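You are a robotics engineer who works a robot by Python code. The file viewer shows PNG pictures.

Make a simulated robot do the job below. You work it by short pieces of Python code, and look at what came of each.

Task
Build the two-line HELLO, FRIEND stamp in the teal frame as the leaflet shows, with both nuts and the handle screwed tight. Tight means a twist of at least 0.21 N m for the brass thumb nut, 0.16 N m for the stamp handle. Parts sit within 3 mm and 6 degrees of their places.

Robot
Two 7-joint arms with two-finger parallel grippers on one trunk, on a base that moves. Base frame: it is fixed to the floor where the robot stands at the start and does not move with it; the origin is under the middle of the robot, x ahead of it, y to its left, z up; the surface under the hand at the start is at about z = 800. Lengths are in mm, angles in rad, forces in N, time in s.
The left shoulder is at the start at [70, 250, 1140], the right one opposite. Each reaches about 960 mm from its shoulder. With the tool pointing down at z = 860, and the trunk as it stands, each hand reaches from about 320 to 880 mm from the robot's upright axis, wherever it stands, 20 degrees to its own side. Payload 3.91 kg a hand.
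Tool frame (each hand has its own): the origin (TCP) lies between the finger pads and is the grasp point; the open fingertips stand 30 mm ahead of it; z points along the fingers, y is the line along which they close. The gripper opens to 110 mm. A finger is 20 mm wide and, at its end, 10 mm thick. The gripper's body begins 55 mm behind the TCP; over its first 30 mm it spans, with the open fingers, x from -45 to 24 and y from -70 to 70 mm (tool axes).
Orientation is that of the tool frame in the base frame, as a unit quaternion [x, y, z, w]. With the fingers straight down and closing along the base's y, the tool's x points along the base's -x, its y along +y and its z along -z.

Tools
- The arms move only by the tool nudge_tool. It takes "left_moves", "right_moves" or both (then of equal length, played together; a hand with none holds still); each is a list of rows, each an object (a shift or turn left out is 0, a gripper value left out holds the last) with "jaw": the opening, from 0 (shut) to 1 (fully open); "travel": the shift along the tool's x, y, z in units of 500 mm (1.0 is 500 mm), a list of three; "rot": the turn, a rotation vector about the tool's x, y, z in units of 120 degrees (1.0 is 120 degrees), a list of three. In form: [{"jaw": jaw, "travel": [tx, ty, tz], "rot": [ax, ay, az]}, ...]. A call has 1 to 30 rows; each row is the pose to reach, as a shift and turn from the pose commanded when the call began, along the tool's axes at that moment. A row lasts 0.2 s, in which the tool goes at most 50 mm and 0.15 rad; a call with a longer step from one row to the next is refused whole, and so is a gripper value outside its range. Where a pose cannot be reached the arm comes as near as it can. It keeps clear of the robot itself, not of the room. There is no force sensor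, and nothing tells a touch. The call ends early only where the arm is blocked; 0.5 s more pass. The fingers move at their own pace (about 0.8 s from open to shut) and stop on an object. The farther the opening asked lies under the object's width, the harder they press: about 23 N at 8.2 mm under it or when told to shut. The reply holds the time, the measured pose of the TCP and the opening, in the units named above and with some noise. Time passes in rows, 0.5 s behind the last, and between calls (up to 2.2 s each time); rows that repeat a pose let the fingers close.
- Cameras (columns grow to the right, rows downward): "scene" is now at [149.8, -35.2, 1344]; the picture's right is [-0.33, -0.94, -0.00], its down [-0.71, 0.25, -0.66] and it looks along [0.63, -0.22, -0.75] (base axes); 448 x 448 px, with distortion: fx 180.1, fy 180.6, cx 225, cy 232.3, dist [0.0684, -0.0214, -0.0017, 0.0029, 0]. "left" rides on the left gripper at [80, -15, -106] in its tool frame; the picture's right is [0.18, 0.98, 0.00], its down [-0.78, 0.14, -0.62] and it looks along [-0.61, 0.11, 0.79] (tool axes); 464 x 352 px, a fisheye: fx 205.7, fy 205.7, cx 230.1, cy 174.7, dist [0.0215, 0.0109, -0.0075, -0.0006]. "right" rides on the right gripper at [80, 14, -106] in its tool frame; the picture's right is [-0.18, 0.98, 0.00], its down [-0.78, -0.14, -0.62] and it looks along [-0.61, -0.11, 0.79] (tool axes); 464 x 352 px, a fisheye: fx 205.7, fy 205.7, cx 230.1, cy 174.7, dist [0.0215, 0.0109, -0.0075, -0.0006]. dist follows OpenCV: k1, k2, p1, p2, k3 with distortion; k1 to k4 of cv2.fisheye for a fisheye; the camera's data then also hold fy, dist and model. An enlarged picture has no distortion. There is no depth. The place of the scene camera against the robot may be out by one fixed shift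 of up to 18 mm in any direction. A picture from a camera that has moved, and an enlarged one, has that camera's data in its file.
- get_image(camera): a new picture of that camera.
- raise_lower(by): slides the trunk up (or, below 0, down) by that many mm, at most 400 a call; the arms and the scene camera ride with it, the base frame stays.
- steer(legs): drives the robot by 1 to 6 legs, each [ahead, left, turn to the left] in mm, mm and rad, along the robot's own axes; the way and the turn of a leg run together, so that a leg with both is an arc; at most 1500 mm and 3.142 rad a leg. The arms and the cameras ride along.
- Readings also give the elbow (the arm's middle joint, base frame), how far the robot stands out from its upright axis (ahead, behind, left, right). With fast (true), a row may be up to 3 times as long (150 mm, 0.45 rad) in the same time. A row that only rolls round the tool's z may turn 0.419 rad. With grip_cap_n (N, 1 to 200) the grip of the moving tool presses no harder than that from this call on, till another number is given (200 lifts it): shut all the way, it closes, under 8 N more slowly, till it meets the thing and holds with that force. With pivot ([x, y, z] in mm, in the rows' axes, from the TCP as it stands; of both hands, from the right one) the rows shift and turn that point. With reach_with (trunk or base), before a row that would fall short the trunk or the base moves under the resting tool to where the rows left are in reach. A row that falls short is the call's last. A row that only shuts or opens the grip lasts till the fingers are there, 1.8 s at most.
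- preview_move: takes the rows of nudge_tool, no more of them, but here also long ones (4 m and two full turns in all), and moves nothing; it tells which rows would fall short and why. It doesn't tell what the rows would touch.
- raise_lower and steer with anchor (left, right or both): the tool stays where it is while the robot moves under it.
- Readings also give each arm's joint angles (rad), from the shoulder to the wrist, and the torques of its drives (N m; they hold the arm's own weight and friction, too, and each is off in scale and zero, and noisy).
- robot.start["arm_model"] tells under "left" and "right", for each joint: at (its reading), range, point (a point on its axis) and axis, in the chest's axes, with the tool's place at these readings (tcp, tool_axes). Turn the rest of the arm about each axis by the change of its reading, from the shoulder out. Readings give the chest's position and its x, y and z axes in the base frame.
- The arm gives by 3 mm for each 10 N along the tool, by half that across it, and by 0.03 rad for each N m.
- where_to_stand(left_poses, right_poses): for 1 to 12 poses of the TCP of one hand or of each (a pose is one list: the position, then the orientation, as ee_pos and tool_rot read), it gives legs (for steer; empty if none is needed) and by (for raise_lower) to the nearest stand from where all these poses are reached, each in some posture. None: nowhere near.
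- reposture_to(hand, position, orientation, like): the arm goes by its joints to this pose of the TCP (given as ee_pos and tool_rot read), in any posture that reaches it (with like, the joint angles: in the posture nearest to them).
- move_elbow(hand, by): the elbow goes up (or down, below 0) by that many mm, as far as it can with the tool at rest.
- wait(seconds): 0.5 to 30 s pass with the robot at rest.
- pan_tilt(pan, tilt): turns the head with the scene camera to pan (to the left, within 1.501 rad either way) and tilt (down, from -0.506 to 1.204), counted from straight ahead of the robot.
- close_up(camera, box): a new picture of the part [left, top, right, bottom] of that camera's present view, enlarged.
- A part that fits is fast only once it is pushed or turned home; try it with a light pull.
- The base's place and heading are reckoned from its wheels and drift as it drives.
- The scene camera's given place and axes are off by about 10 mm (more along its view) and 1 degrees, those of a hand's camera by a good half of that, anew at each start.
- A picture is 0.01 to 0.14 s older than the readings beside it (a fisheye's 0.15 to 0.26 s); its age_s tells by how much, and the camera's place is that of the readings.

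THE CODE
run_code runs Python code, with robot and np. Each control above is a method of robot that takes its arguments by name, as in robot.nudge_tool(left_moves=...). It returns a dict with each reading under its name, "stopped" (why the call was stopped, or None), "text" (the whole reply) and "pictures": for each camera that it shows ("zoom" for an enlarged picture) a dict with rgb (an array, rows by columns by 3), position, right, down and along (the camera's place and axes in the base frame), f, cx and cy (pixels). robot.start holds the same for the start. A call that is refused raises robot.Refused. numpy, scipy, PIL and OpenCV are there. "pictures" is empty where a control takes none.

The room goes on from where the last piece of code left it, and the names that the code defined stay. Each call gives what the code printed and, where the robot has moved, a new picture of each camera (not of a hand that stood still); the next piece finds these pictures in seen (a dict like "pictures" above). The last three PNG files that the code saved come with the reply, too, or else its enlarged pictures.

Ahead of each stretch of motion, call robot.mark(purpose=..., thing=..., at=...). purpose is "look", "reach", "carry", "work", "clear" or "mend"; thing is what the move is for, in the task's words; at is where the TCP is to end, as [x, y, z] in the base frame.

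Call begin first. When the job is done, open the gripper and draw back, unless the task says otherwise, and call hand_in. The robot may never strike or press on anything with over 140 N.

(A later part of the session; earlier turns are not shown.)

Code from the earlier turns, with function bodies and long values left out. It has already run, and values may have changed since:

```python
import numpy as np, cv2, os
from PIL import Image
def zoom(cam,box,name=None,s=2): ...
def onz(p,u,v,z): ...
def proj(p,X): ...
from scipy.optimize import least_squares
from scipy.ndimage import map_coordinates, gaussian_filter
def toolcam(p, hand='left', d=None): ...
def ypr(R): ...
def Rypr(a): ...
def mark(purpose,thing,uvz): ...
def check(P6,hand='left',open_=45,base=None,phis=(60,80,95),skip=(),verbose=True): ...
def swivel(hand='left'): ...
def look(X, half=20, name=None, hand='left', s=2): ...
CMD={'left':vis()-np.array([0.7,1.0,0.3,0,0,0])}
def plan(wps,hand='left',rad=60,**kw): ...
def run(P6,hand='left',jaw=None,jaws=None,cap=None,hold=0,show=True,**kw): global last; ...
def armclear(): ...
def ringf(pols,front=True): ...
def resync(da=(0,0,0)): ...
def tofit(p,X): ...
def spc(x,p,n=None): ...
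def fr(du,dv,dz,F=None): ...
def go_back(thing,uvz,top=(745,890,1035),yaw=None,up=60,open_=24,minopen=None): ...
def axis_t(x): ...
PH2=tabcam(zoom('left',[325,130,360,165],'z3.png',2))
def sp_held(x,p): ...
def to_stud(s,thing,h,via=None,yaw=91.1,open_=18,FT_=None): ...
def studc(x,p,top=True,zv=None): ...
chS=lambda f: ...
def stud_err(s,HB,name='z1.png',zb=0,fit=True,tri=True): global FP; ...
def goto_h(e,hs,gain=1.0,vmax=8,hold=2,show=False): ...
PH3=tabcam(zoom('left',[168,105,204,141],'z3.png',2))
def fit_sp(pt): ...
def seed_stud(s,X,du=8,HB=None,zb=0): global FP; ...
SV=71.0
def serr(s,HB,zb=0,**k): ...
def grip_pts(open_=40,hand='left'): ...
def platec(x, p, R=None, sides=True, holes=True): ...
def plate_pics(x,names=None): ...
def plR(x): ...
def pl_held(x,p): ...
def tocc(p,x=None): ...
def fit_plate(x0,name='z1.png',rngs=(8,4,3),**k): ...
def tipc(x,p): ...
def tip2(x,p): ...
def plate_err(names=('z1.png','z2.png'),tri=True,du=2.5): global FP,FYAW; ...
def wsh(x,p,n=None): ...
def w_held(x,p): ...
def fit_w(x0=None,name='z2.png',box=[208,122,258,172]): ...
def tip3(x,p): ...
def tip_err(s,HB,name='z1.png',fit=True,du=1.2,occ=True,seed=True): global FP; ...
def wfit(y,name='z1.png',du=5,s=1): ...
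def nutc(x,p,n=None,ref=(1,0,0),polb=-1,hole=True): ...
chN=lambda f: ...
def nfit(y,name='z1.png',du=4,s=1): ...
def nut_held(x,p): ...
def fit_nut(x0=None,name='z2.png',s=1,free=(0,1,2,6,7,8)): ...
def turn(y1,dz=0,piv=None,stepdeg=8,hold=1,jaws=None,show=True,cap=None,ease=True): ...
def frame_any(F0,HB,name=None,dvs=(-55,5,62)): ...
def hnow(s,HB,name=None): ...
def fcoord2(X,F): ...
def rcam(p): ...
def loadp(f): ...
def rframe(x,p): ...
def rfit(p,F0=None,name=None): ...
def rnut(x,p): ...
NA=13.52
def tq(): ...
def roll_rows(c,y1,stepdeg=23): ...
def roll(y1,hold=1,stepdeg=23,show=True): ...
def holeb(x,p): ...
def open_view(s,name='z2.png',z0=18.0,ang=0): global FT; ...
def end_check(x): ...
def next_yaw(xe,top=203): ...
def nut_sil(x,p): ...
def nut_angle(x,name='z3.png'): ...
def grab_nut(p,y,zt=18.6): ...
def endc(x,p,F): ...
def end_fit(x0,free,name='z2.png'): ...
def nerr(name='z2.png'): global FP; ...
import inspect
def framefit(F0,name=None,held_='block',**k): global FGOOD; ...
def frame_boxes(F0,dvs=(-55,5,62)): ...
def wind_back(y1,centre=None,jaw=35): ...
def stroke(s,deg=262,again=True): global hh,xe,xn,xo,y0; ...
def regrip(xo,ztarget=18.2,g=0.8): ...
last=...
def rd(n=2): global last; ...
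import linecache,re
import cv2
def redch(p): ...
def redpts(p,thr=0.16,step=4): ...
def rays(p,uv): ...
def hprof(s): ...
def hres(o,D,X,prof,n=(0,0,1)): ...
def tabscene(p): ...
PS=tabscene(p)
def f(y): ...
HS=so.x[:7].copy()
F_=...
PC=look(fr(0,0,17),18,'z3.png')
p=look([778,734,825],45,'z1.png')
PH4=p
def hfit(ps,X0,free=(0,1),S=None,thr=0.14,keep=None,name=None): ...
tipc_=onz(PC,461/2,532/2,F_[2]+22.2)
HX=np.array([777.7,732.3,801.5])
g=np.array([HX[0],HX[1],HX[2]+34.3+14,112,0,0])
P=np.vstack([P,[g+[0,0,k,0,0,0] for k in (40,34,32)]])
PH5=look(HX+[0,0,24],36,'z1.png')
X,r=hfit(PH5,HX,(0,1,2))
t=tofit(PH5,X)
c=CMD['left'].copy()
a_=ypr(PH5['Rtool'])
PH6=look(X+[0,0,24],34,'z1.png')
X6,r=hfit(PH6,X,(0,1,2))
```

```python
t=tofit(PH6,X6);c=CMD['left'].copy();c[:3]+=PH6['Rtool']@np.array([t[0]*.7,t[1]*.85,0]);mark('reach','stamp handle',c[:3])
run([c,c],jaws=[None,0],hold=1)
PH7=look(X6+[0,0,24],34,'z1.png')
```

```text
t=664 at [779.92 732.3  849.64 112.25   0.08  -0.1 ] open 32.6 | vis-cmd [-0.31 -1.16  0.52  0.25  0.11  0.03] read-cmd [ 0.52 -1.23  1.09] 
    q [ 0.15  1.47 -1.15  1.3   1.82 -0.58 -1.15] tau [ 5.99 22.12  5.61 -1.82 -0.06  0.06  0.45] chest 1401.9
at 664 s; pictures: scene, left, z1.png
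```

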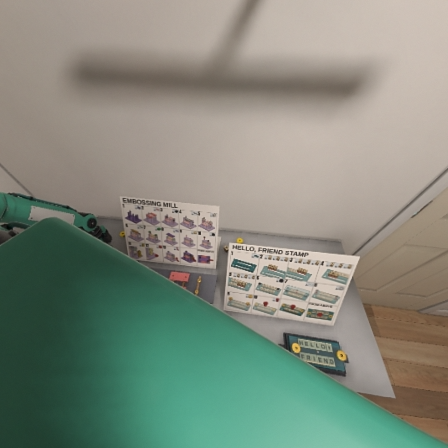

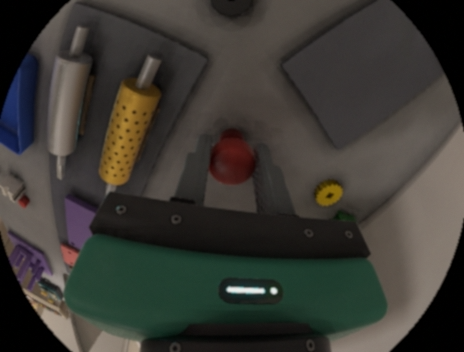

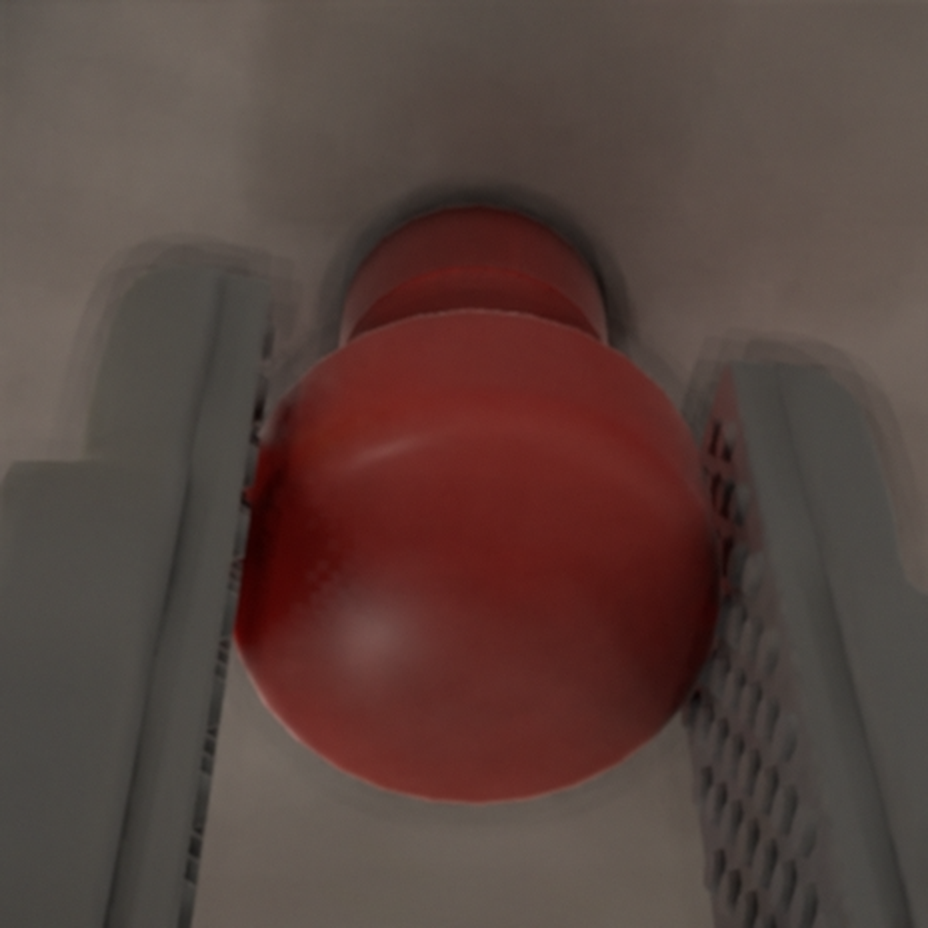

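```python
def edgepts(p,thr=0.14,step=4):
    # outline of the red body, refined to the steepest change of redness
    ch=redch(p);uv=redpts(p,thr,step);t=np.roll(uv,-1,0)-np.roll(uv,1,0);t/=np.linalg.norm(t,axis=1)[:,None];n=np.stack([-t[:,1],t[:,0]],1)
    s=np.arange(-4,4.01,.25);Q=uv[:,None]+s[None,:,None]*n[:,None];v=map_coordinates(ch,[Q[...,1],Q[...,0]],order=1);gv=np.abs(np.gradient(v,axis=1))**3
    return uv+n*((gv*s).sum(1)/gv.sum(1))[:,None]
def free_of_pads(p,uv):
    D=rays(p,uv);o=p['position'];Dt=D@p['Rtool'];ot=(o-p['ttool'])@p['Rtool'];q=ot+Dt*((12-ot[2])/Dt[:,2])[:,None]
    return np.abs(q[:,1])<p['open']/2-3.5
V=[]
for P in (PH2,PH3,PS,PH4,PH5,PH6,PH7):
    uv=edgepts(P)
    if P is PH7: uv=uv[free_of_pads(P,uv)]
    V.append((P,uv,rays(P,uv)))
def f(y):
    pr=hprof(y[:7]);r=[]
    for i,(P,uv,D) in enumerate(V):
        X=y[7+3*i:10+3*i];w=(P['f']/np.linalg.norm(P['position']-X))/8
        r.append(hres(P['position'],D,X,pr)*min(w,1));r.append([(X[2]-801)*(0.6 if i>2 else 1.0)])
    return np.concatenate(r+[np.array([(y[1]-10)*.3])])
y0=list(HS)+[773.6,735,801,773.6,733.7,801,731.7,748.6,801,777.8,732.2,801,780.1,731.2,801,779.4,731.3,801,779.5,731.5,801]
so=least_squares(f,y0,loss='soft_l1',f_scale=0.1,diff_step=2e-5);print(so.x[:7],so.x[7:].reshape(-1,3),np.median(np.abs(so.fun)))
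HS2=so.x[:7].copy();XS=so.x[7:].reshape(-1,3)
for P,X_ in zip((PH4,PH5,PH6,PH7),XS[3:]):print(tofit(P,X_))
print(hprof(HS2)[-1])
```

```text
[10.74 10.16 16.6  29.84 40.44  3.36  1.  ] [[774.3  734.81 799.13]
 [773.36 734.66 801.72]
 [731.51 748.44 801.03]
 [777.57 732.51 801.23]
 [780.03 731.39 800.52]
 [779.35 731.3  799.99]
 [780.04 731.84 801.09]] 0.04403746230552905
[ -9.49   1.86 204.44]
[ 0.1  2.2 81.9]
[ 0.32  1.28 48.09]
[-0.4  -0.15 48.55]
[44.71  0.28]
at 664 s; pictures: none, as the robot has not moved
```

```python
HS=HS2.copy();FT=np.array([-0.4,-0.15,48.6])
HELD_PTS=np.array([[0,0,38,12.],[0,0,14,18.]])
HB=[([-17.5,-17.2,3],[17,17.2,19.5]),([-11.5,-11.2,19],[11,11.2,49.2])]
go_back('stamp handle',(503,-166,898),top=(750,742,1020),yaw=125,up=60,open_=33,minopen=31)
resync()
pt=toolcam(zoom('left',[198,116,270,188],'z1.png'));print(last['left_opening'])
```

```text
arm clear {40: (90, 'mill'), 60: (90, 'mill'), 80: (90, 'mill')} hand clear (50, 'mill') 
  qmin [-0.91  1.25 -0.1   1.33  1.53 -0.95 -1.1 ] qmax [ 4.95  1.36  1.22  1.67  1.61 -0.81 -0.84]
  drive clear (123, 'mill')
t=666 at [ 750.    742.71 1021.05  125.03   -0.34    0.29] open 32.6 | vis-cmd [ 0.    0.71  1.05  0.03 -0.34  0.29] read-cmd [0.05 1.07 1.9 ] 
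    q [ 0.17  1.91 -1.2   1.67  2.02 -0.59 -0.98] tau [ 4.1  21.54  6.4  -3.   -0.09  0.16  0.41] chest 1401.9
((np.float64(187.9389916325099), 'mill'), (np.float64(125.03684261586503), 'mill')) 33.0
base [  57.6    45.35  -19.98 1401.4 ] hand [ 544.78  645.78 1020.09  126.06    0.2    -0.05] None
CMD [ 544.77  646.5  1021.15  126.06    0.2    -0.05] vis [ 544.77  646.5  1021.15  126.09   -0.14    0.24]
32.6
at 668 s; pictures: scene, right, left, z1.png
```

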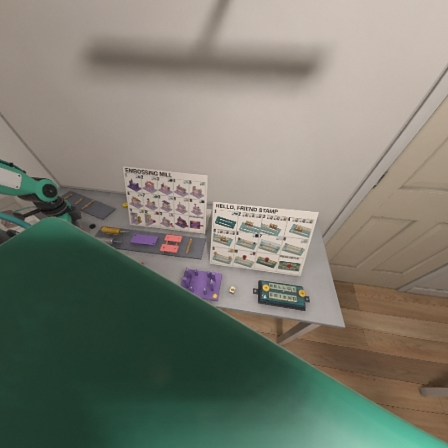

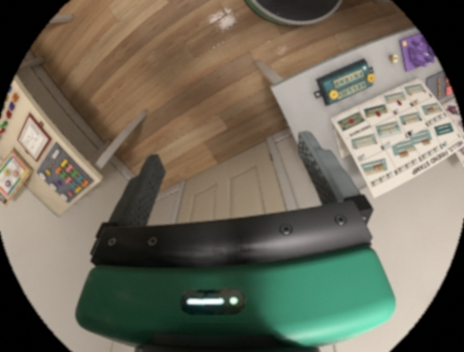

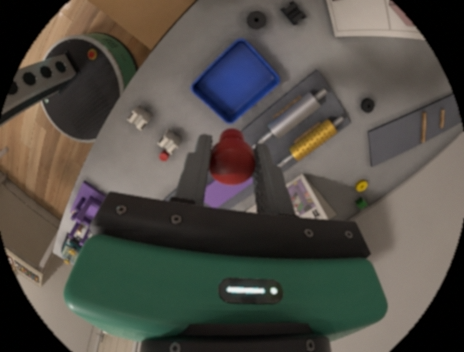

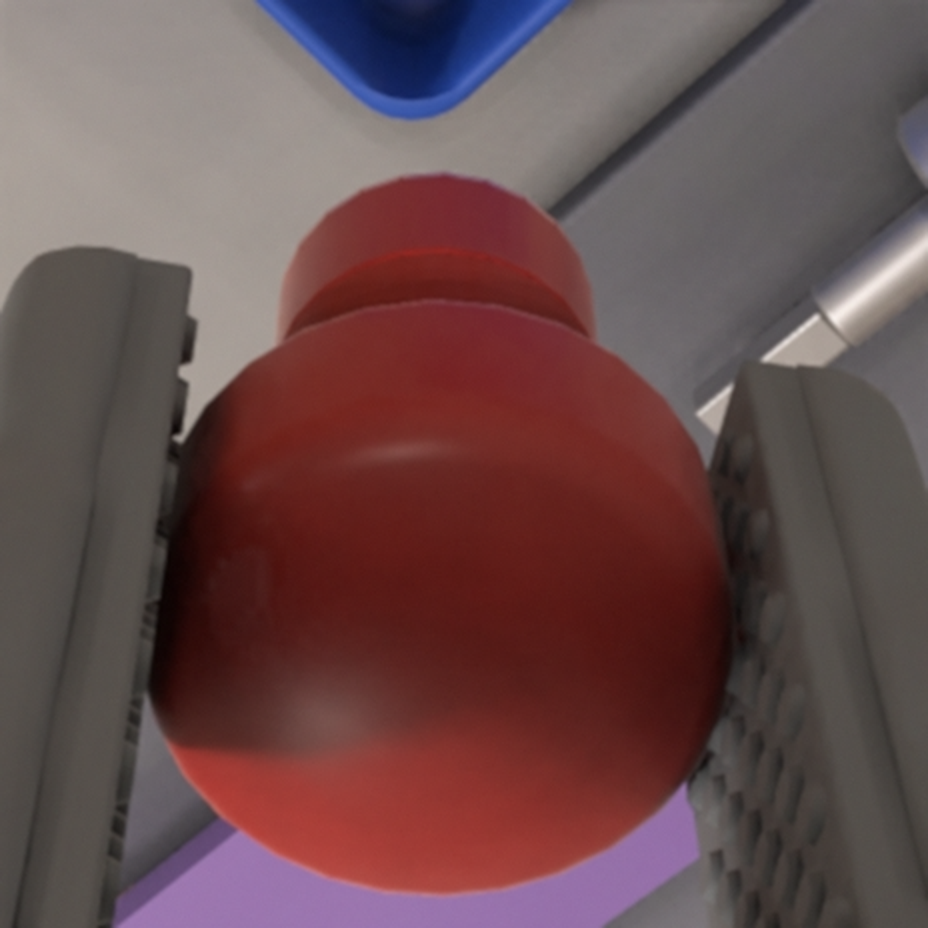

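```python
def held_handle(x0=None,free=(0,1,2),box=(198,116,270,188)):
    pt=toolcam(zoom('left',list(box)));uv=edgepts(pt);D=rays(pt,uv);o=pt['position'];q=o+D*((12-o[2])/D[:,2])[:,None]
    m=np.abs(q[:,1])<last['left_opening']/2-3.8;D=D[m];x=np.array([*FT,0,0] if x0 is None else x0,float);free=list(free);pr=hprof(HS)
    def f(y):
        xx=x.copy();xx[free]=y;return hres(o,D,xx[:3],pr,(np.radians(xx[3]),np.radians(xx[4]),-1))
    so=least_squares(f,x[free],loss='cauchy',f_scale=0.08,jac='3-point',diff_step=None);x[free]=so.x
    print('   handle in tool',x,'res %.3f'%np.median(np.abs(so.fun)),m.sum());return x
held_handle();held_handle(free=(0,1,2,3,4))
FP=np.array([502.8,-165.8,826.5,0.6])
to_stud(0,'stamp handle',22+31,via=[[505,300,1030,150],[500,30,1020,178]],yaw=188,open_=33)
print(armclear(),swivel(),last['left joints allow a turn about the tool\'s z of'] if 'left joints allow a turn about the tool\'s z of' in last else '')
p=look(fr(0,0,22),22,'z1.png')
```

```text
handle in tool [-0.38 -0.14 48.4   0.    0.  ] res 0.043 130
   handle in tool [-0.27 -0.06 48.17  0.15 -0.41] res 0.036 131
  arm clear {60: (200, 'hello'), 80: (200, 'hello'), 95: (186, 'hello')} hand clear (67, 'purple') 
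  qmin [-1.15  0.12 -2.    1.5   1.09 -1.25 -0.8 ] qmax [ 5.06  1.44  0.92  2.3   1.39 -1.11  2.  ]
t=674 at [ 500.6  -163.97  925.04  188.02   -0.49   -0.06] open 32.6 | vis-cmd [-2.2   1.83 -3.06  0.02 -0.49 -0.06] read-cmd [-1.79  3.1  -2.4 ] 
    q [ 0.67  0.15 -1.18  1.54  0.68 -1.68  1.64] tau [20.57 -5.8   6.66  6.44  0.06  0.11  0.43] chest 1402.2
((np.float64(122.5), 'purple'), (np.float64(125.28740955257993), 'hello')) 135.0 [5.061, -1.745]
at 674 s; pictures: scene, left, z1.png
```

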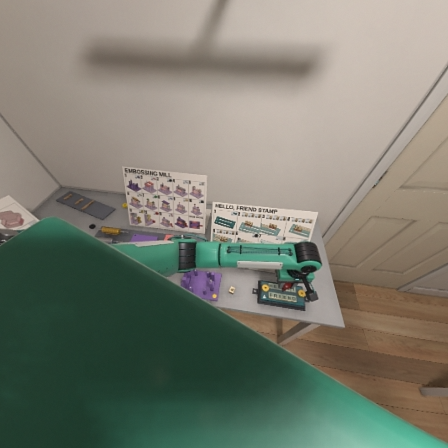

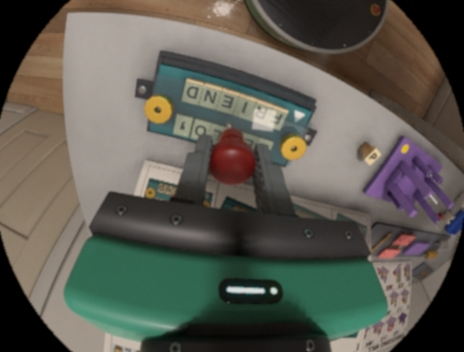

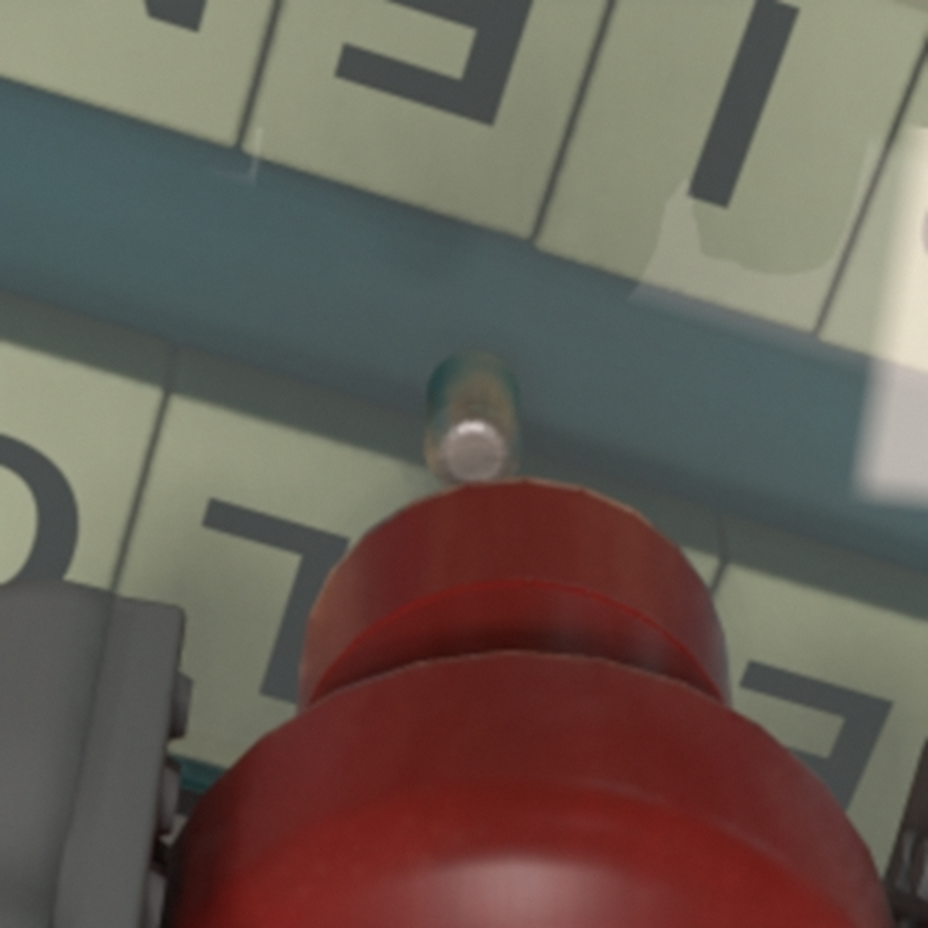

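```python
def yelch(p):
    f=p['rgb'].astype(float);return gaussian_filter((0.6*f[...,0]+0.4*f[...,1]-f[...,2])/(f.sum(2)+30),0.8)
def outline(ch,thr,step=3):
    up=cv2.resize(ch,None,fx=4,fy=4,interpolation=cv2.INTER_CUBIC);m=(up>thr).astype(np.uint8)
    cs,_=cv2.findContours(m,cv2.RETR_EXTERNAL,cv2.CHAIN_APPROX_NONE);c=max(cs,key=cv2.contourArea)[:,0].astype(float)
    uv=(c[::4*step]+0.5)/4-0.5;t=np.roll(uv,-1,0)-np.roll(uv,1,0);t/=np.linalg.norm(t,axis=1)[:,None];n=np.stack([-t[:,1],t[:,0]],1)
    s=np.arange(-4,4.01,.25);Q=uv[:,None]+s[None,:,None]*n[:,None];v=map_coordinates(ch,[Q[...,1],Q[...,0]],order=1);gv=np.abs(np.gradient(v,axis=1))**3
    return uv+n*((gv*s).sum(1)/gv.sum(1))[:,None]
def nres(o,D,X,ang):
    zs=X[2]-np.linspace(0.4,8.7,12);t=(zs[None]-o[2])/D[:,2:3];Q=o[:2]+t[...,None]*D[:,None,:2]-X[:2]
    th=np.radians(ang+30*np.arange(12));return ((Q@np.stack([np.cos(th),np.sin(th)])).max(2)-NA).min(1)
def nuts_fit(name=None,ang0=None):
    V=[];ims=[]
    for s in (-1,1):
        p=look(fr(0,s*SV,23),24);uv=outline(yelch(p),0.13);V.append((p,uv,rays(p,uv)))
        im=p['rgb'].copy()
        for u,v in uv: im[int(np.clip(round(v),0,463)),int(np.clip(round(u),0,463))]=(0,255,0)
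        ims.append(im)
    if name: Image.fromarray(np.hstack(ims)).save(name)
    def f(y):
        a=np.radians(y[3]);d=np.array([-np.sin(a),np.cos(a),0])*SV
        return np.concatenate([nres(p['position'],D,y[:3]+s*d,y[4+i]) for i,(s,(p,uv,D)) in enumerate(zip((-1,1),V))])
    best=None
    for a0 in ([(a,b) for a in (0,10,20) for b in (0,10,20)] if ang0 is None else [ang0]):
        so=least_squares(f,[FP[0],FP[1],FP[2]+26.8,FP[3],*a0],loss='cauchy',f_scale=0.15,jac='3-point')
        if best is None or so.cost<best.cost:best=so
    print('   nuts',best.x,'res %.3f'%np.median(np.abs(best.fun)));return best.x,V[0][0]
NF,p_=nuts_fit('z2.png')
F_,r,p2,n_=frame_any(FP,HB);print(F_,r,n_)
PT=p
for h in (20.5,21.5,22.5):
    X=onz(PT,473/2,451/2,NF[2]-26.8+h);print(h,X-NF[:3],fcoord2(onz(PT,473/2,451/2,F_[2]+h),F_))
print('foot',p_['ttool']+p_['Rtool']@FT-NF[:3])
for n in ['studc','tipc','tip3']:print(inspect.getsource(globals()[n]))
```

```text
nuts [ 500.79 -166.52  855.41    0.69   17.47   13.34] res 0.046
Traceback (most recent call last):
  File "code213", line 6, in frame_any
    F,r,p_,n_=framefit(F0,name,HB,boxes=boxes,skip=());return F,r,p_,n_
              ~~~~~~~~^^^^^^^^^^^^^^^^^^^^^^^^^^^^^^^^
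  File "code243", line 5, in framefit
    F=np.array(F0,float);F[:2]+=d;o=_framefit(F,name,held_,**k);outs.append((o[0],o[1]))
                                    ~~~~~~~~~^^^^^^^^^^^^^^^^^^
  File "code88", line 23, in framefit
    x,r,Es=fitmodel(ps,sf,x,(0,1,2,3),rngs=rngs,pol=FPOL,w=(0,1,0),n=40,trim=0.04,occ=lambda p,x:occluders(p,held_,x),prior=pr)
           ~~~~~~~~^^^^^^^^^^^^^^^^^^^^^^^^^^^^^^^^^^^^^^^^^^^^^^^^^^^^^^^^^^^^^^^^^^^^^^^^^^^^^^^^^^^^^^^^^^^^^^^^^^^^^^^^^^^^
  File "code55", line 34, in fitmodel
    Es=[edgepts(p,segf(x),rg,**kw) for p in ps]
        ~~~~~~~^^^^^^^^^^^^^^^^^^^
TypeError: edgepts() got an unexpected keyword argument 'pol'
at 674 s; pictures: z2.png
```

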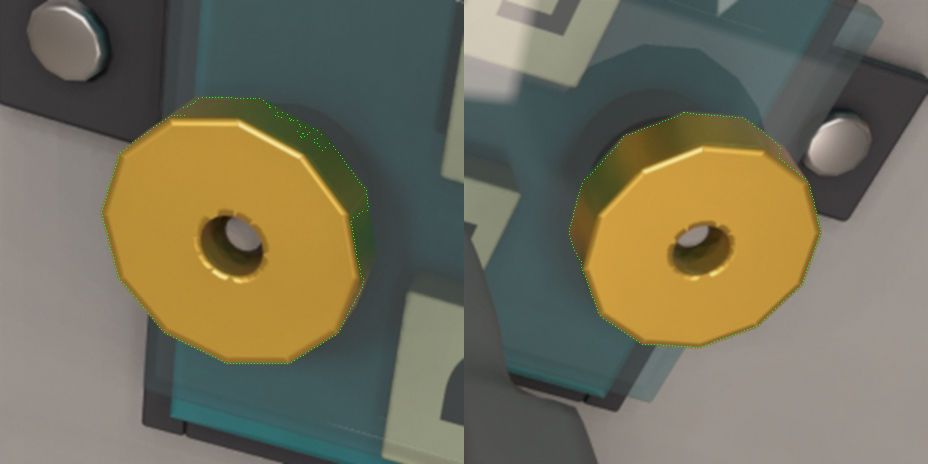

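```python
import ast
rededge=edgepts
def restore(name,before):
    ks=[k for k in linecache.cache if re.match(r'code\d+$',k) and int(k[4:])<before];ks.sort(key=lambda k:-int(k[4:]))
    for k in ks:
        src=''.join(linecache.cache[k][2])
        if 'def '+name+'(' in src:
            for nd in ast.parse(src).body:
                if isinstance(nd,ast.FunctionDef) and nd.name==name: exec(compile(ast.Module([nd],[]),k,'exec'),globals());print('restored',name,k);return
restore('edgepts',239)
src=inspect.getsource(held_handle).replace('edgepts(pt)','rededge(pt)');exec(src)
# other names that I may have overwritten
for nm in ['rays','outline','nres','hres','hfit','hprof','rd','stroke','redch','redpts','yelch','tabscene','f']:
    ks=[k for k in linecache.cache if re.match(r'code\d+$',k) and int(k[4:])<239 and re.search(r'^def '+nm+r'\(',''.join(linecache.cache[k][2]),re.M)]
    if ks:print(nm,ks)
F_,r,p2,n_=frame_any(FP,HB);print(F_,r,n_)
PT=p
for h in (20.5,21.5,22.5):
    X=onz(PT,473/2,451/2,NF[2]-26.8+h);print(h,X-NF[:3],fcoord2(onz(PT,473/2,451/2,F_[2]+h),F_))
print('foot',p_['ttool']+p_['Rtool']@FT-NF[:3])
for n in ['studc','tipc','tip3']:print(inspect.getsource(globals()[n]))
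```

```text
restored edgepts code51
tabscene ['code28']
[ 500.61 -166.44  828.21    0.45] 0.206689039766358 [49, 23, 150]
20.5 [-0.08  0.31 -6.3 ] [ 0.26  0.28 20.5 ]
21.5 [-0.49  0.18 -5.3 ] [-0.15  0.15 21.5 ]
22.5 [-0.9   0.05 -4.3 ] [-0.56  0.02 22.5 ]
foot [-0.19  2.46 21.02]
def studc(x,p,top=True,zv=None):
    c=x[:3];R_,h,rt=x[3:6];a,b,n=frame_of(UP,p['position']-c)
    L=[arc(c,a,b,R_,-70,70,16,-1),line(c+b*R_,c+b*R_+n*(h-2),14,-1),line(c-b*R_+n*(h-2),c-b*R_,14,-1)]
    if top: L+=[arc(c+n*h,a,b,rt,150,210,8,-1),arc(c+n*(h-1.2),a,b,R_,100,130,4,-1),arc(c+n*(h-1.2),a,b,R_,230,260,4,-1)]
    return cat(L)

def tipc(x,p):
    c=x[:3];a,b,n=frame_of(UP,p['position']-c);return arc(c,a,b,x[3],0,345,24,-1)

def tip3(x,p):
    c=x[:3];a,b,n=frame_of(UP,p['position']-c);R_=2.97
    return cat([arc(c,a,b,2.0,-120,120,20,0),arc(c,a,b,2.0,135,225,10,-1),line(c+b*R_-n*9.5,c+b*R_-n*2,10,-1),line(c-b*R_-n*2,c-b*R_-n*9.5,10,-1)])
at 674 s; pictures: 2903_zoom.png, 2904_zoom.png, 2905_zoom.png
```

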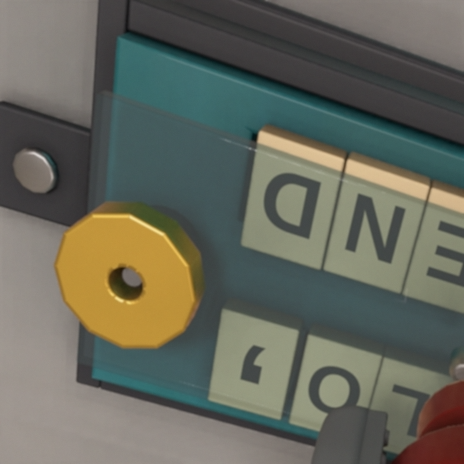

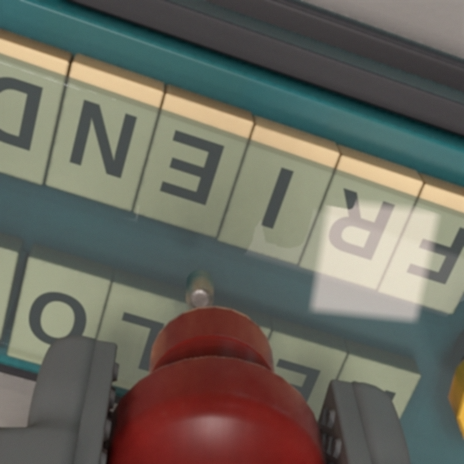

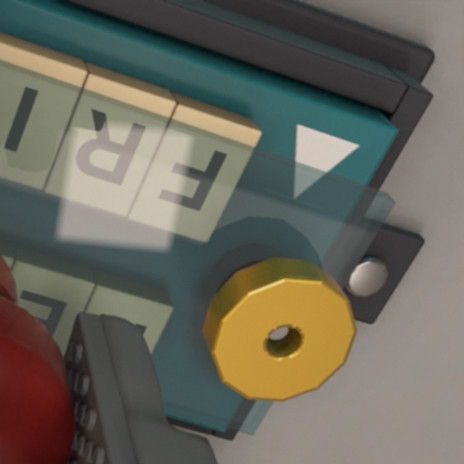

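```python
p=look(fr(0,0,18,F_),10)
im=p['rgb'].astype(float);im=np.clip((im-50)*2.2,0,255).astype(np.uint8);im=cv2.resize(im,None,fx=2,fy=2,interpolation=cv2.INTER_CUBIC)
def circ(c,r,n=60): th=np.linspace(0,2*np.pi,n,endpoint=False);return np.array(c)+r*np.stack([np.cos(th),np.sin(th),0*th],1)
im2=im.copy()
C0=np.r_[NF[:2],NF[2]-27.0]
for c,r in ((C0+[0,0.2,12.2],2.97),(C0+[0,0.2,20.8],2.0),(C0+[0,0.2,19.8],2.97)):
    for u,v in proj(p,circ(c,r))*2+0.5: cv2.circle(im2,(int(round(u)),int(round(v))),1,(0,255,0),-1)
Image.fromarray(np.hstack([im,im2])).save('z1.png');print(np.linalg.norm(p['position']-C0)/p['f']/2)
pr=zoom('right',[322,70,372,120],'z2.png',2);ps=zoom('scene',[266,274,302,310],'z3.png',2)
```

```text
0.06449941993454454
at 674 s; pictures: z1.png, z2.png, z3.png
```

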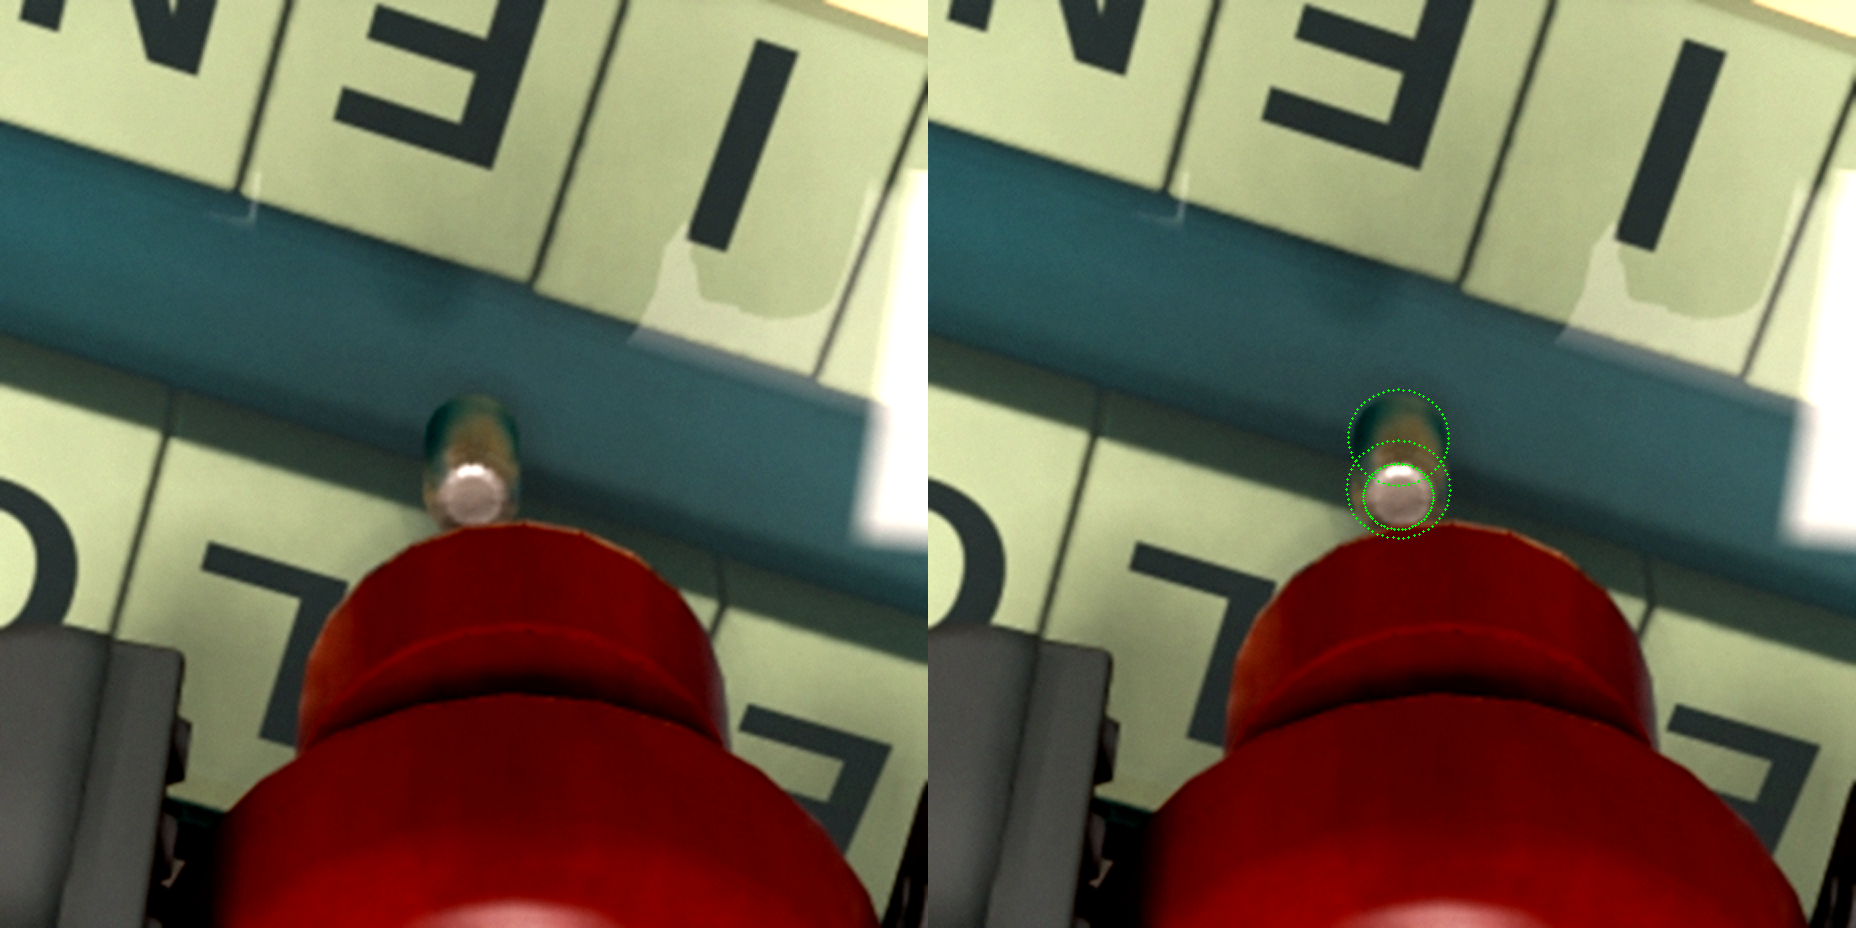

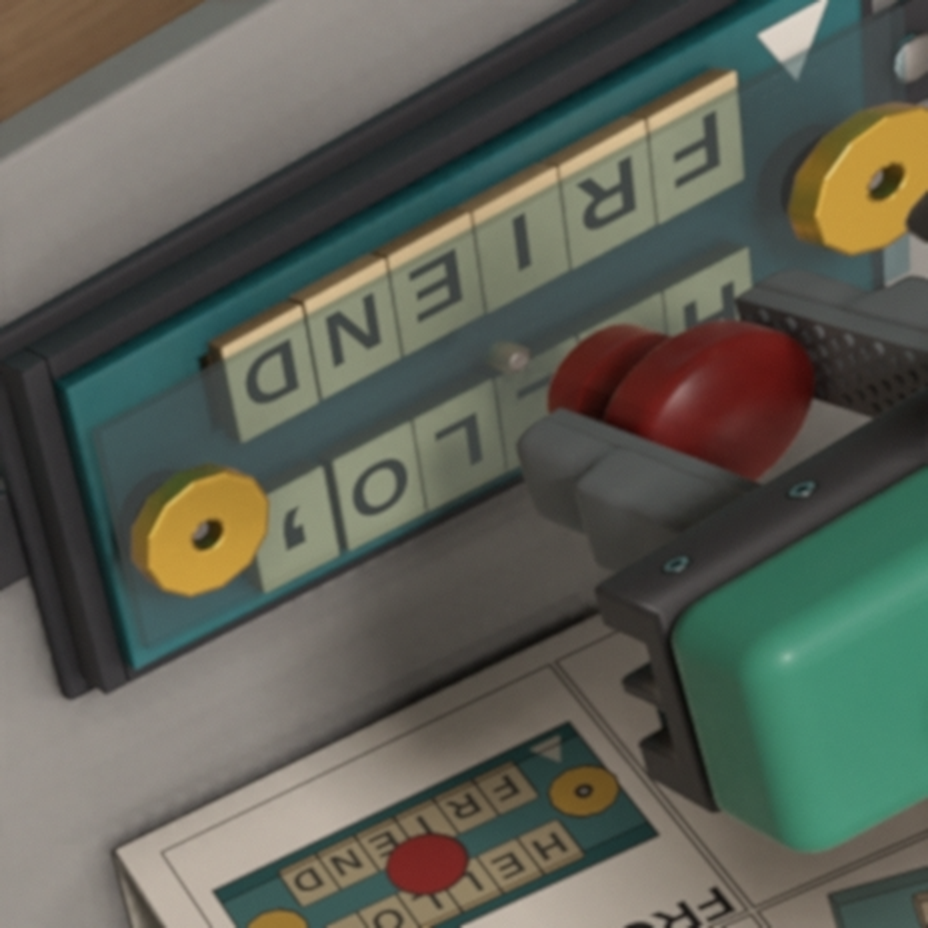

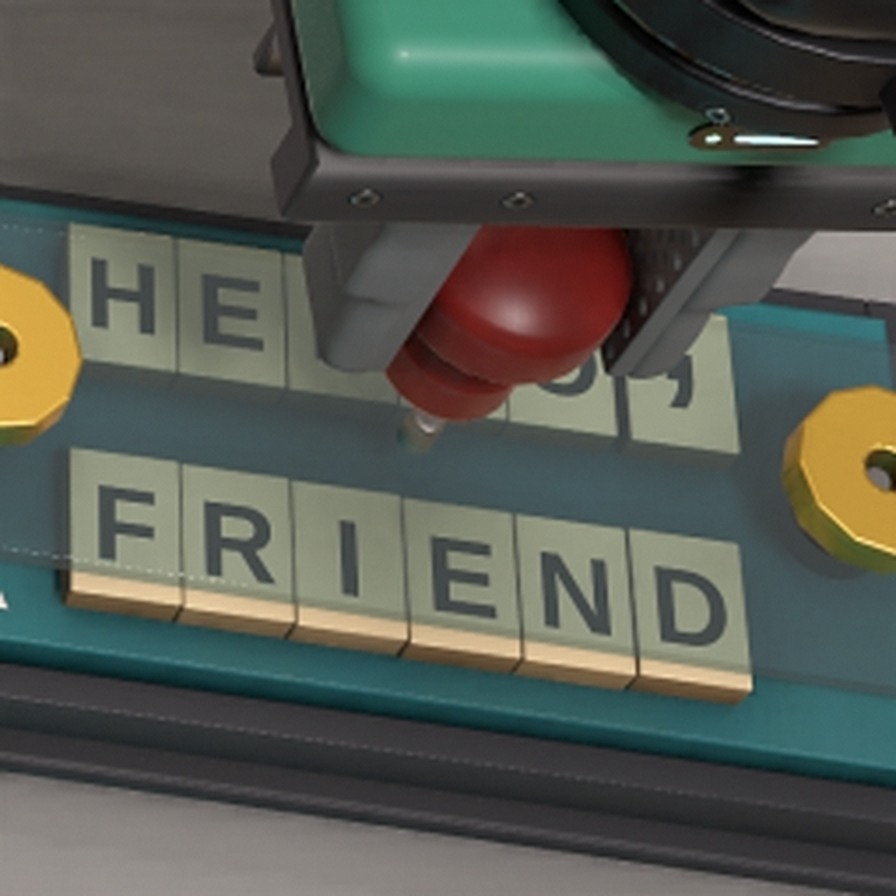

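```python
def herr(name='z2.png'):
    global NF
    NF,p_=nuts_fit(name,ang0=NF[4:6]);FP[:2]=NF[:2];FP[2]=NF[2]-27.0
    e=p_['ttool']+p_['Rtool']@FT-NF[:3]-[-0.05,0.2,-6.2];print('   foot-tip',e,'tool',ypr(p_['Rtool']),'vis-cmd',p_['ttool']-CMD['left'][:3]);return e,p_
e,p_=herr()
mark('carry','stamp handle',CMD['left'][:3]-[e[0],e[1],e[2]+4])
c=CMD['left'].copy();a_=ypr(p_['Rtool']);g=c.copy();g[4]-=a_[1]*.7;g[5]-=a_[2]*.7
g[:3]+=(Rypr(c[3:])-Rypr(g[3:]))@FT-np.array([e[0]*.9,e[1]*.9,e[2]-3.0])
run(plan([g+[0,0,12,0,0,0],g],vmax=8,rad=5),hold=2)
e,p_=herr();xh=held_handle()
```

```text
nuts [ 500.79 -166.52  855.41    0.69   17.4    13.4 ] res 0.044
   foot-tip [-0.14  2.26 27.23] tool [-171.98   -0.49   -0.06] vis-cmd [-2.2   1.83 -3.06]
t=676 at [ 502.42 -165.25  901.62  187.96    0.04   -0.21] open 32.6 | vis-cmd [-0.21  2.59 -2.25 -0.04 -0.3  -0.25] read-cmd [-0.29  1.89 -0.47] 
    q [ 0.65  0.14 -1.19  1.49  0.65 -1.63  1.62] tau [20.11 -5.19  6.65  6.1  -0.05  0.03  0.39] chest 1402.2
   nuts [ 500.77 -167.18  855.5     0.59   17.91   13.42] res 0.054
   foot-tip [2.13 1.83 3.72] tool [-172.04    0.04   -0.21] vis-cmd [-0.21  2.59 -2.25]
   handle in tool [-0.24 -0.2  48.39  0.    0.  ] res 0.045 130
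at 676 s; pictures: scene, left, z2.png
```

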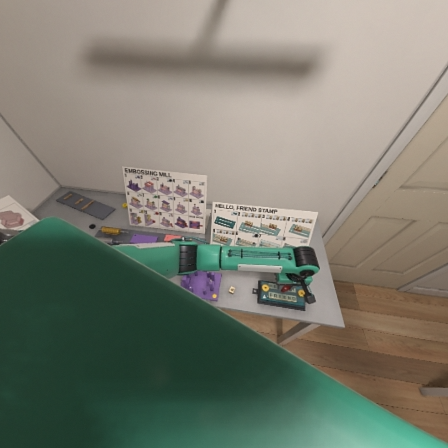

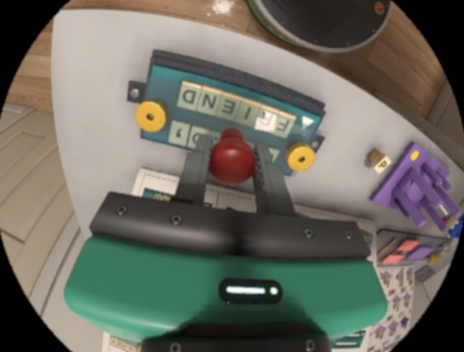

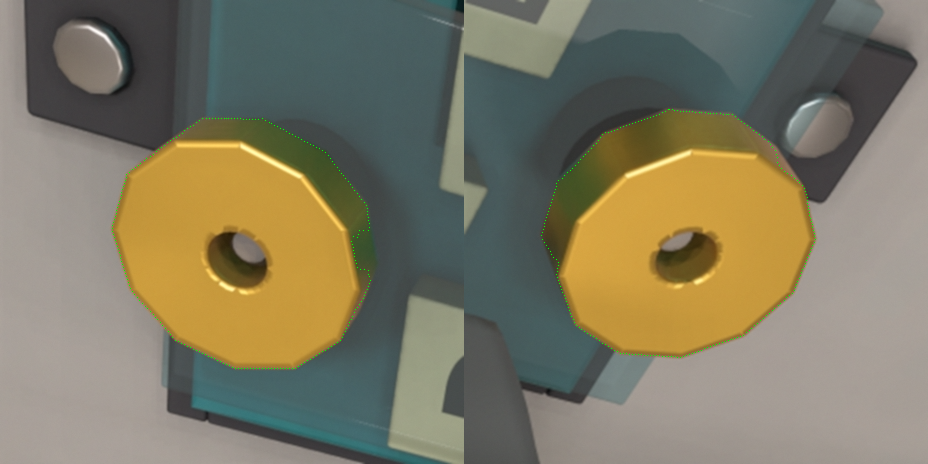

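```python
FT=np.array([-0.33,-0.17,48.5])
mark('carry','stamp handle',CMD['left'][:3]-[e[0],e[1],e[2]+4])
c=CMD['left'].copy();g=c-np.r_[e[0]*.8,e[1]*.85,e[2]-2.0,0,0,0]
run(np.array([(c+g)/2,g]),hold=2)
e,p_=herr()
```

```text
t=677 at [ 499.97 -168.56  899.09  187.93    0.03   -0.19] open 32.6 | vis-cmd [-0.96  0.83 -3.06 -0.07 -0.31 -0.23] read-cmd [-0.52  2.35 -2.15] 
    q [ 0.65  0.13 -1.2   1.48  0.64 -1.62  1.63] tau [19.75 -6.41  6.99  6.57  0.01  0.12  0.26] chest 1402.2
   nuts [ 500.24 -168.87  854.99    0.59   17.99   13.38] res 0.062
   foot-tip [0.14 0.15 1.8 ] tool [-172.07    0.03   -0.19] vis-cmd [-0.96  0.83 -3.06]
at 677 s; pictures: scene, z2.png
```

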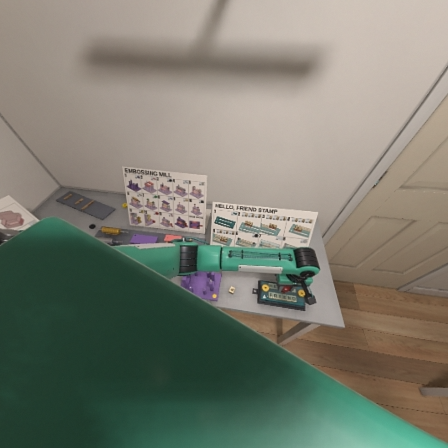

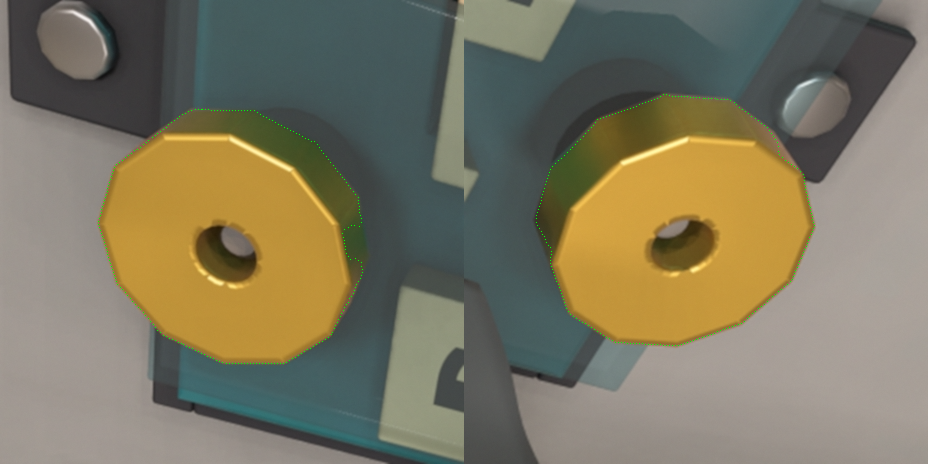

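```python
mark('carry','stamp handle',CMD['left'][:3]-[0,0,6])
c=CMD['left'].copy()
run(np.array([c-[0.1,0.2,k,0,0,0] for k in (1.5,3.0,4.5,6.0)]),hold=2)
e,p_=herr();xh=held_handle(free=(0,1,2,3))
pr=zoom('right',[332,80,366,114],'z1.png',2);ps=zoom('scene',[270,278,298,306],'z3.png',2)
```

```text
t=678 at [ 501.01 -167.13  894.36  187.99   -0.      0.12] open 32.6 | vis-cmd [ 0.18  2.46 -1.79 -0.01 -0.35  0.08] read-cmd [-1.24  3.3  -0.45] 
    q [ 0.64  0.13 -1.2   1.47  0.64 -1.61  1.62] tau [20.76 -7.11  7.89  6.24 -0.2   0.55  0.41] chest 1403.2
   nuts [ 501.72 -167.6   855.32    0.85   18.16   13.64] res 0.057
   foot-tip [-0.3   0.04 -3.26] tool [-172.01   -0.      0.12] vis-cmd [ 0.18  2.46 -1.79]
   handle in tool [-0.25 -0.15 48.47 -0.06  0.  ] res 0.037 129
at 678 s; pictures: scene, left, z2.png, z1.png, z3.png
```

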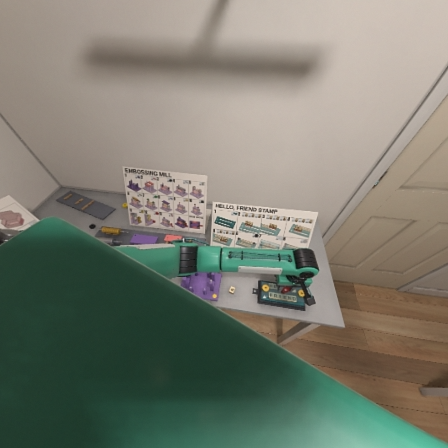

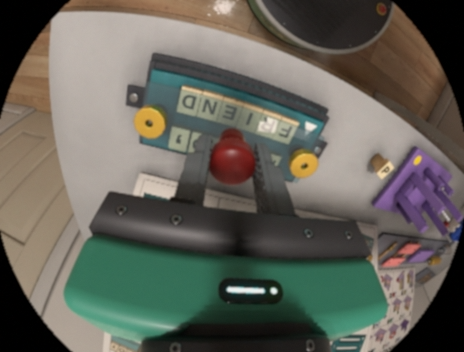

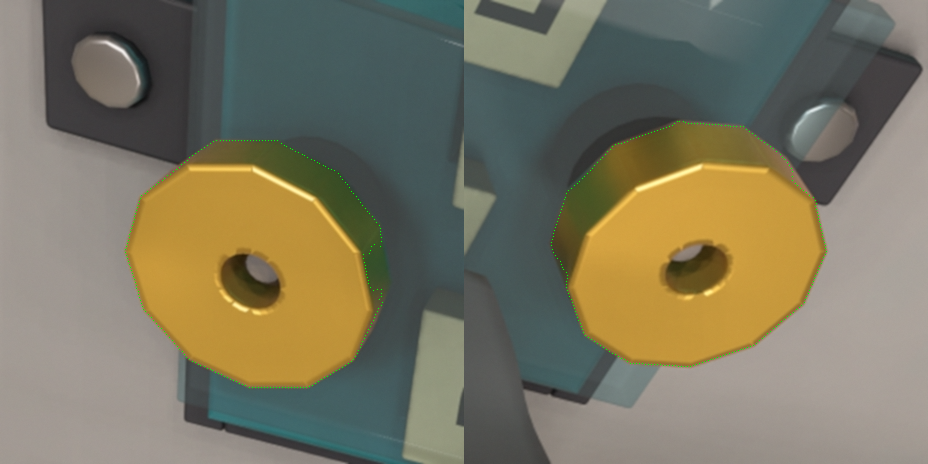

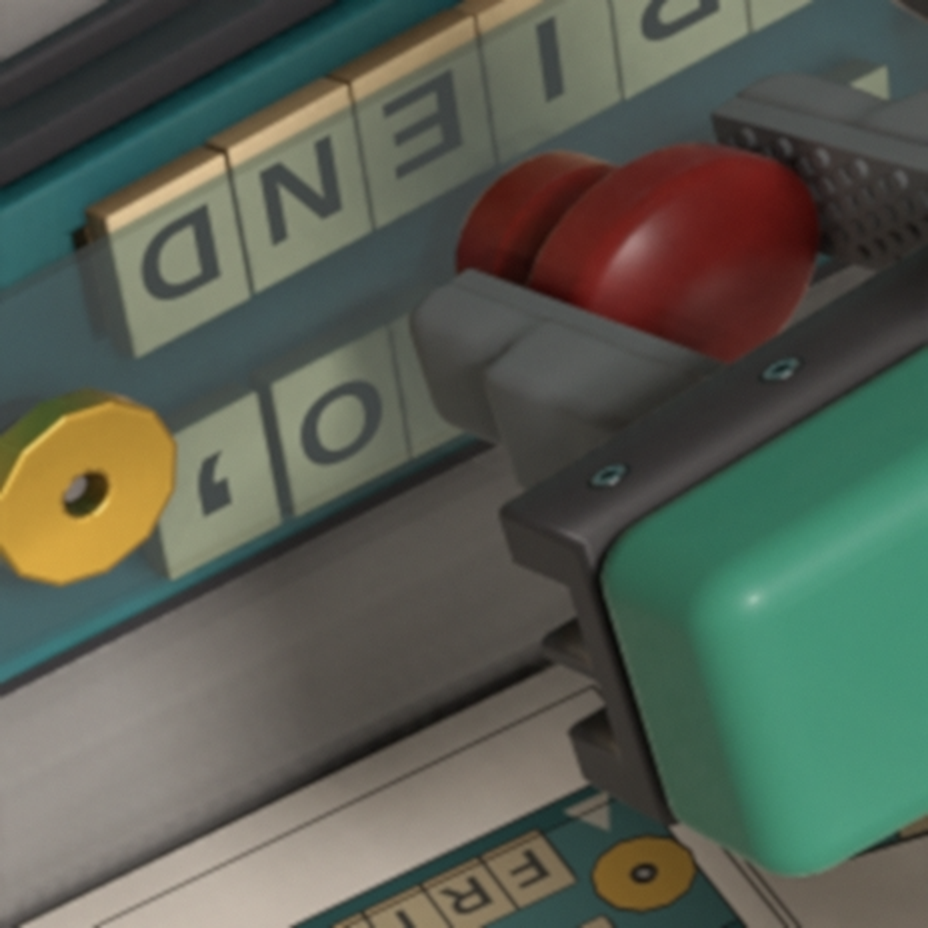

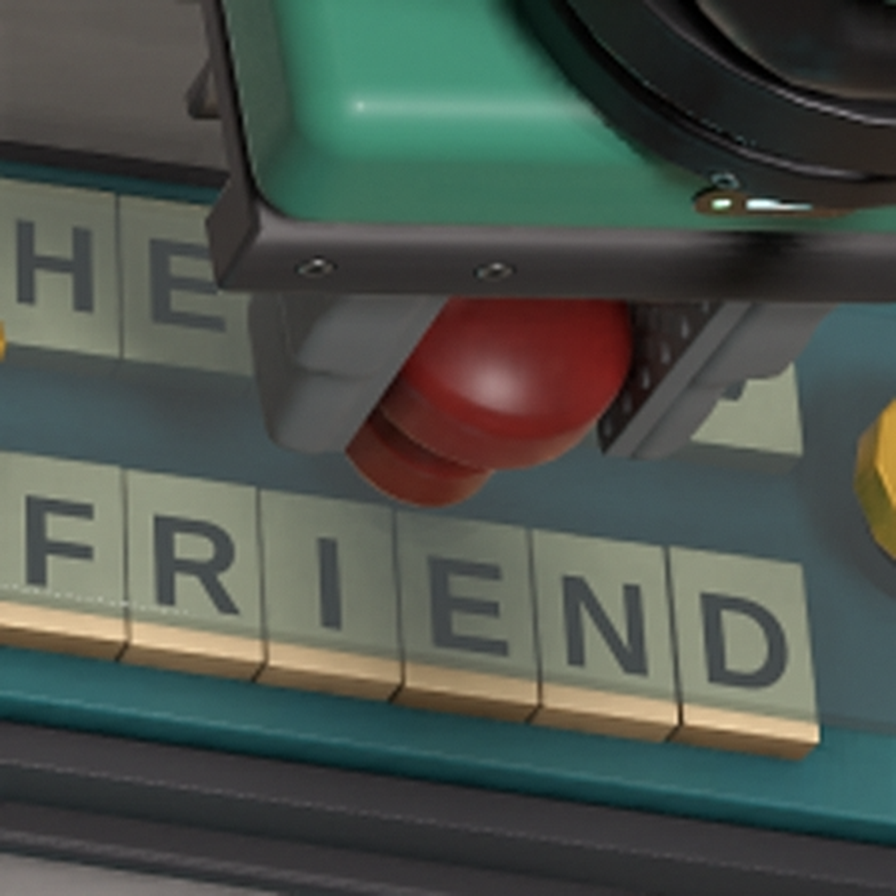

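```python
mark('work','stamp handle',CMD['left'][:3]-[0,0,2.2])
c=CMD['left'].copy()
run(np.array([c-[0,0,1.1,0,0,0],c-[0,0,2.2,0,0,0]]),hold=1)
e,p_=herr()
roll(-68,hold=2)
print(tq());xh=held_handle(free=(0,1,2,3))
e,p_=herr()
```

```text
t=679 at [ 500.91 -167.19  894.29  188.      0.08    0.07] open 32.6 | vis-cmd [ 0.08  2.4   0.34  0.   -0.26  0.03] read-cmd [-1.38  3.32  1.75] 
    q [ 0.64  0.13 -1.2   1.47  0.64 -1.61  1.62] tau [18.55 -6.28  5.83  4.67 -0.13  0.68  0.36] chest 1401.9
   nuts [ 501.66 -167.59  855.33    0.86   18.16   13.69] res 0.063
   foot-tip [-0.28  0.03 -3.33] tool [-172.      0.08    0.07] vis-cmd [0.08 2.4  0.34]
t=682 at [ 501.06 -169.06  892.87  -67.77    0.3     0.22] open 32.6 | vis-cmd [ 0.23  0.53 -1.08  0.23  0.3   0.22] read-cmd [0.09 1.05 1.05] 
    q [ 1.18  0.13 -1.93  1.47  1.19 -1.15 -2.48] tau [20.92 -5.69  8.13  3.6   1.    0.    0.29] chest 1403.0
0.29
   handle in tool [-0.1  -0.23 48.33 -0.23  0.  ] res 0.036 132
   nuts [ 495.85 -168.65  853.3     3.61   17.02   26.31] res 0.370
   foot-tip [ 5.36  0.06 -2.73] tool [-67.77   0.3    0.22] vis-cmd [ 0.23  0.53 -1.08]
at 682 s; pictures: scene, left, z2.png
```

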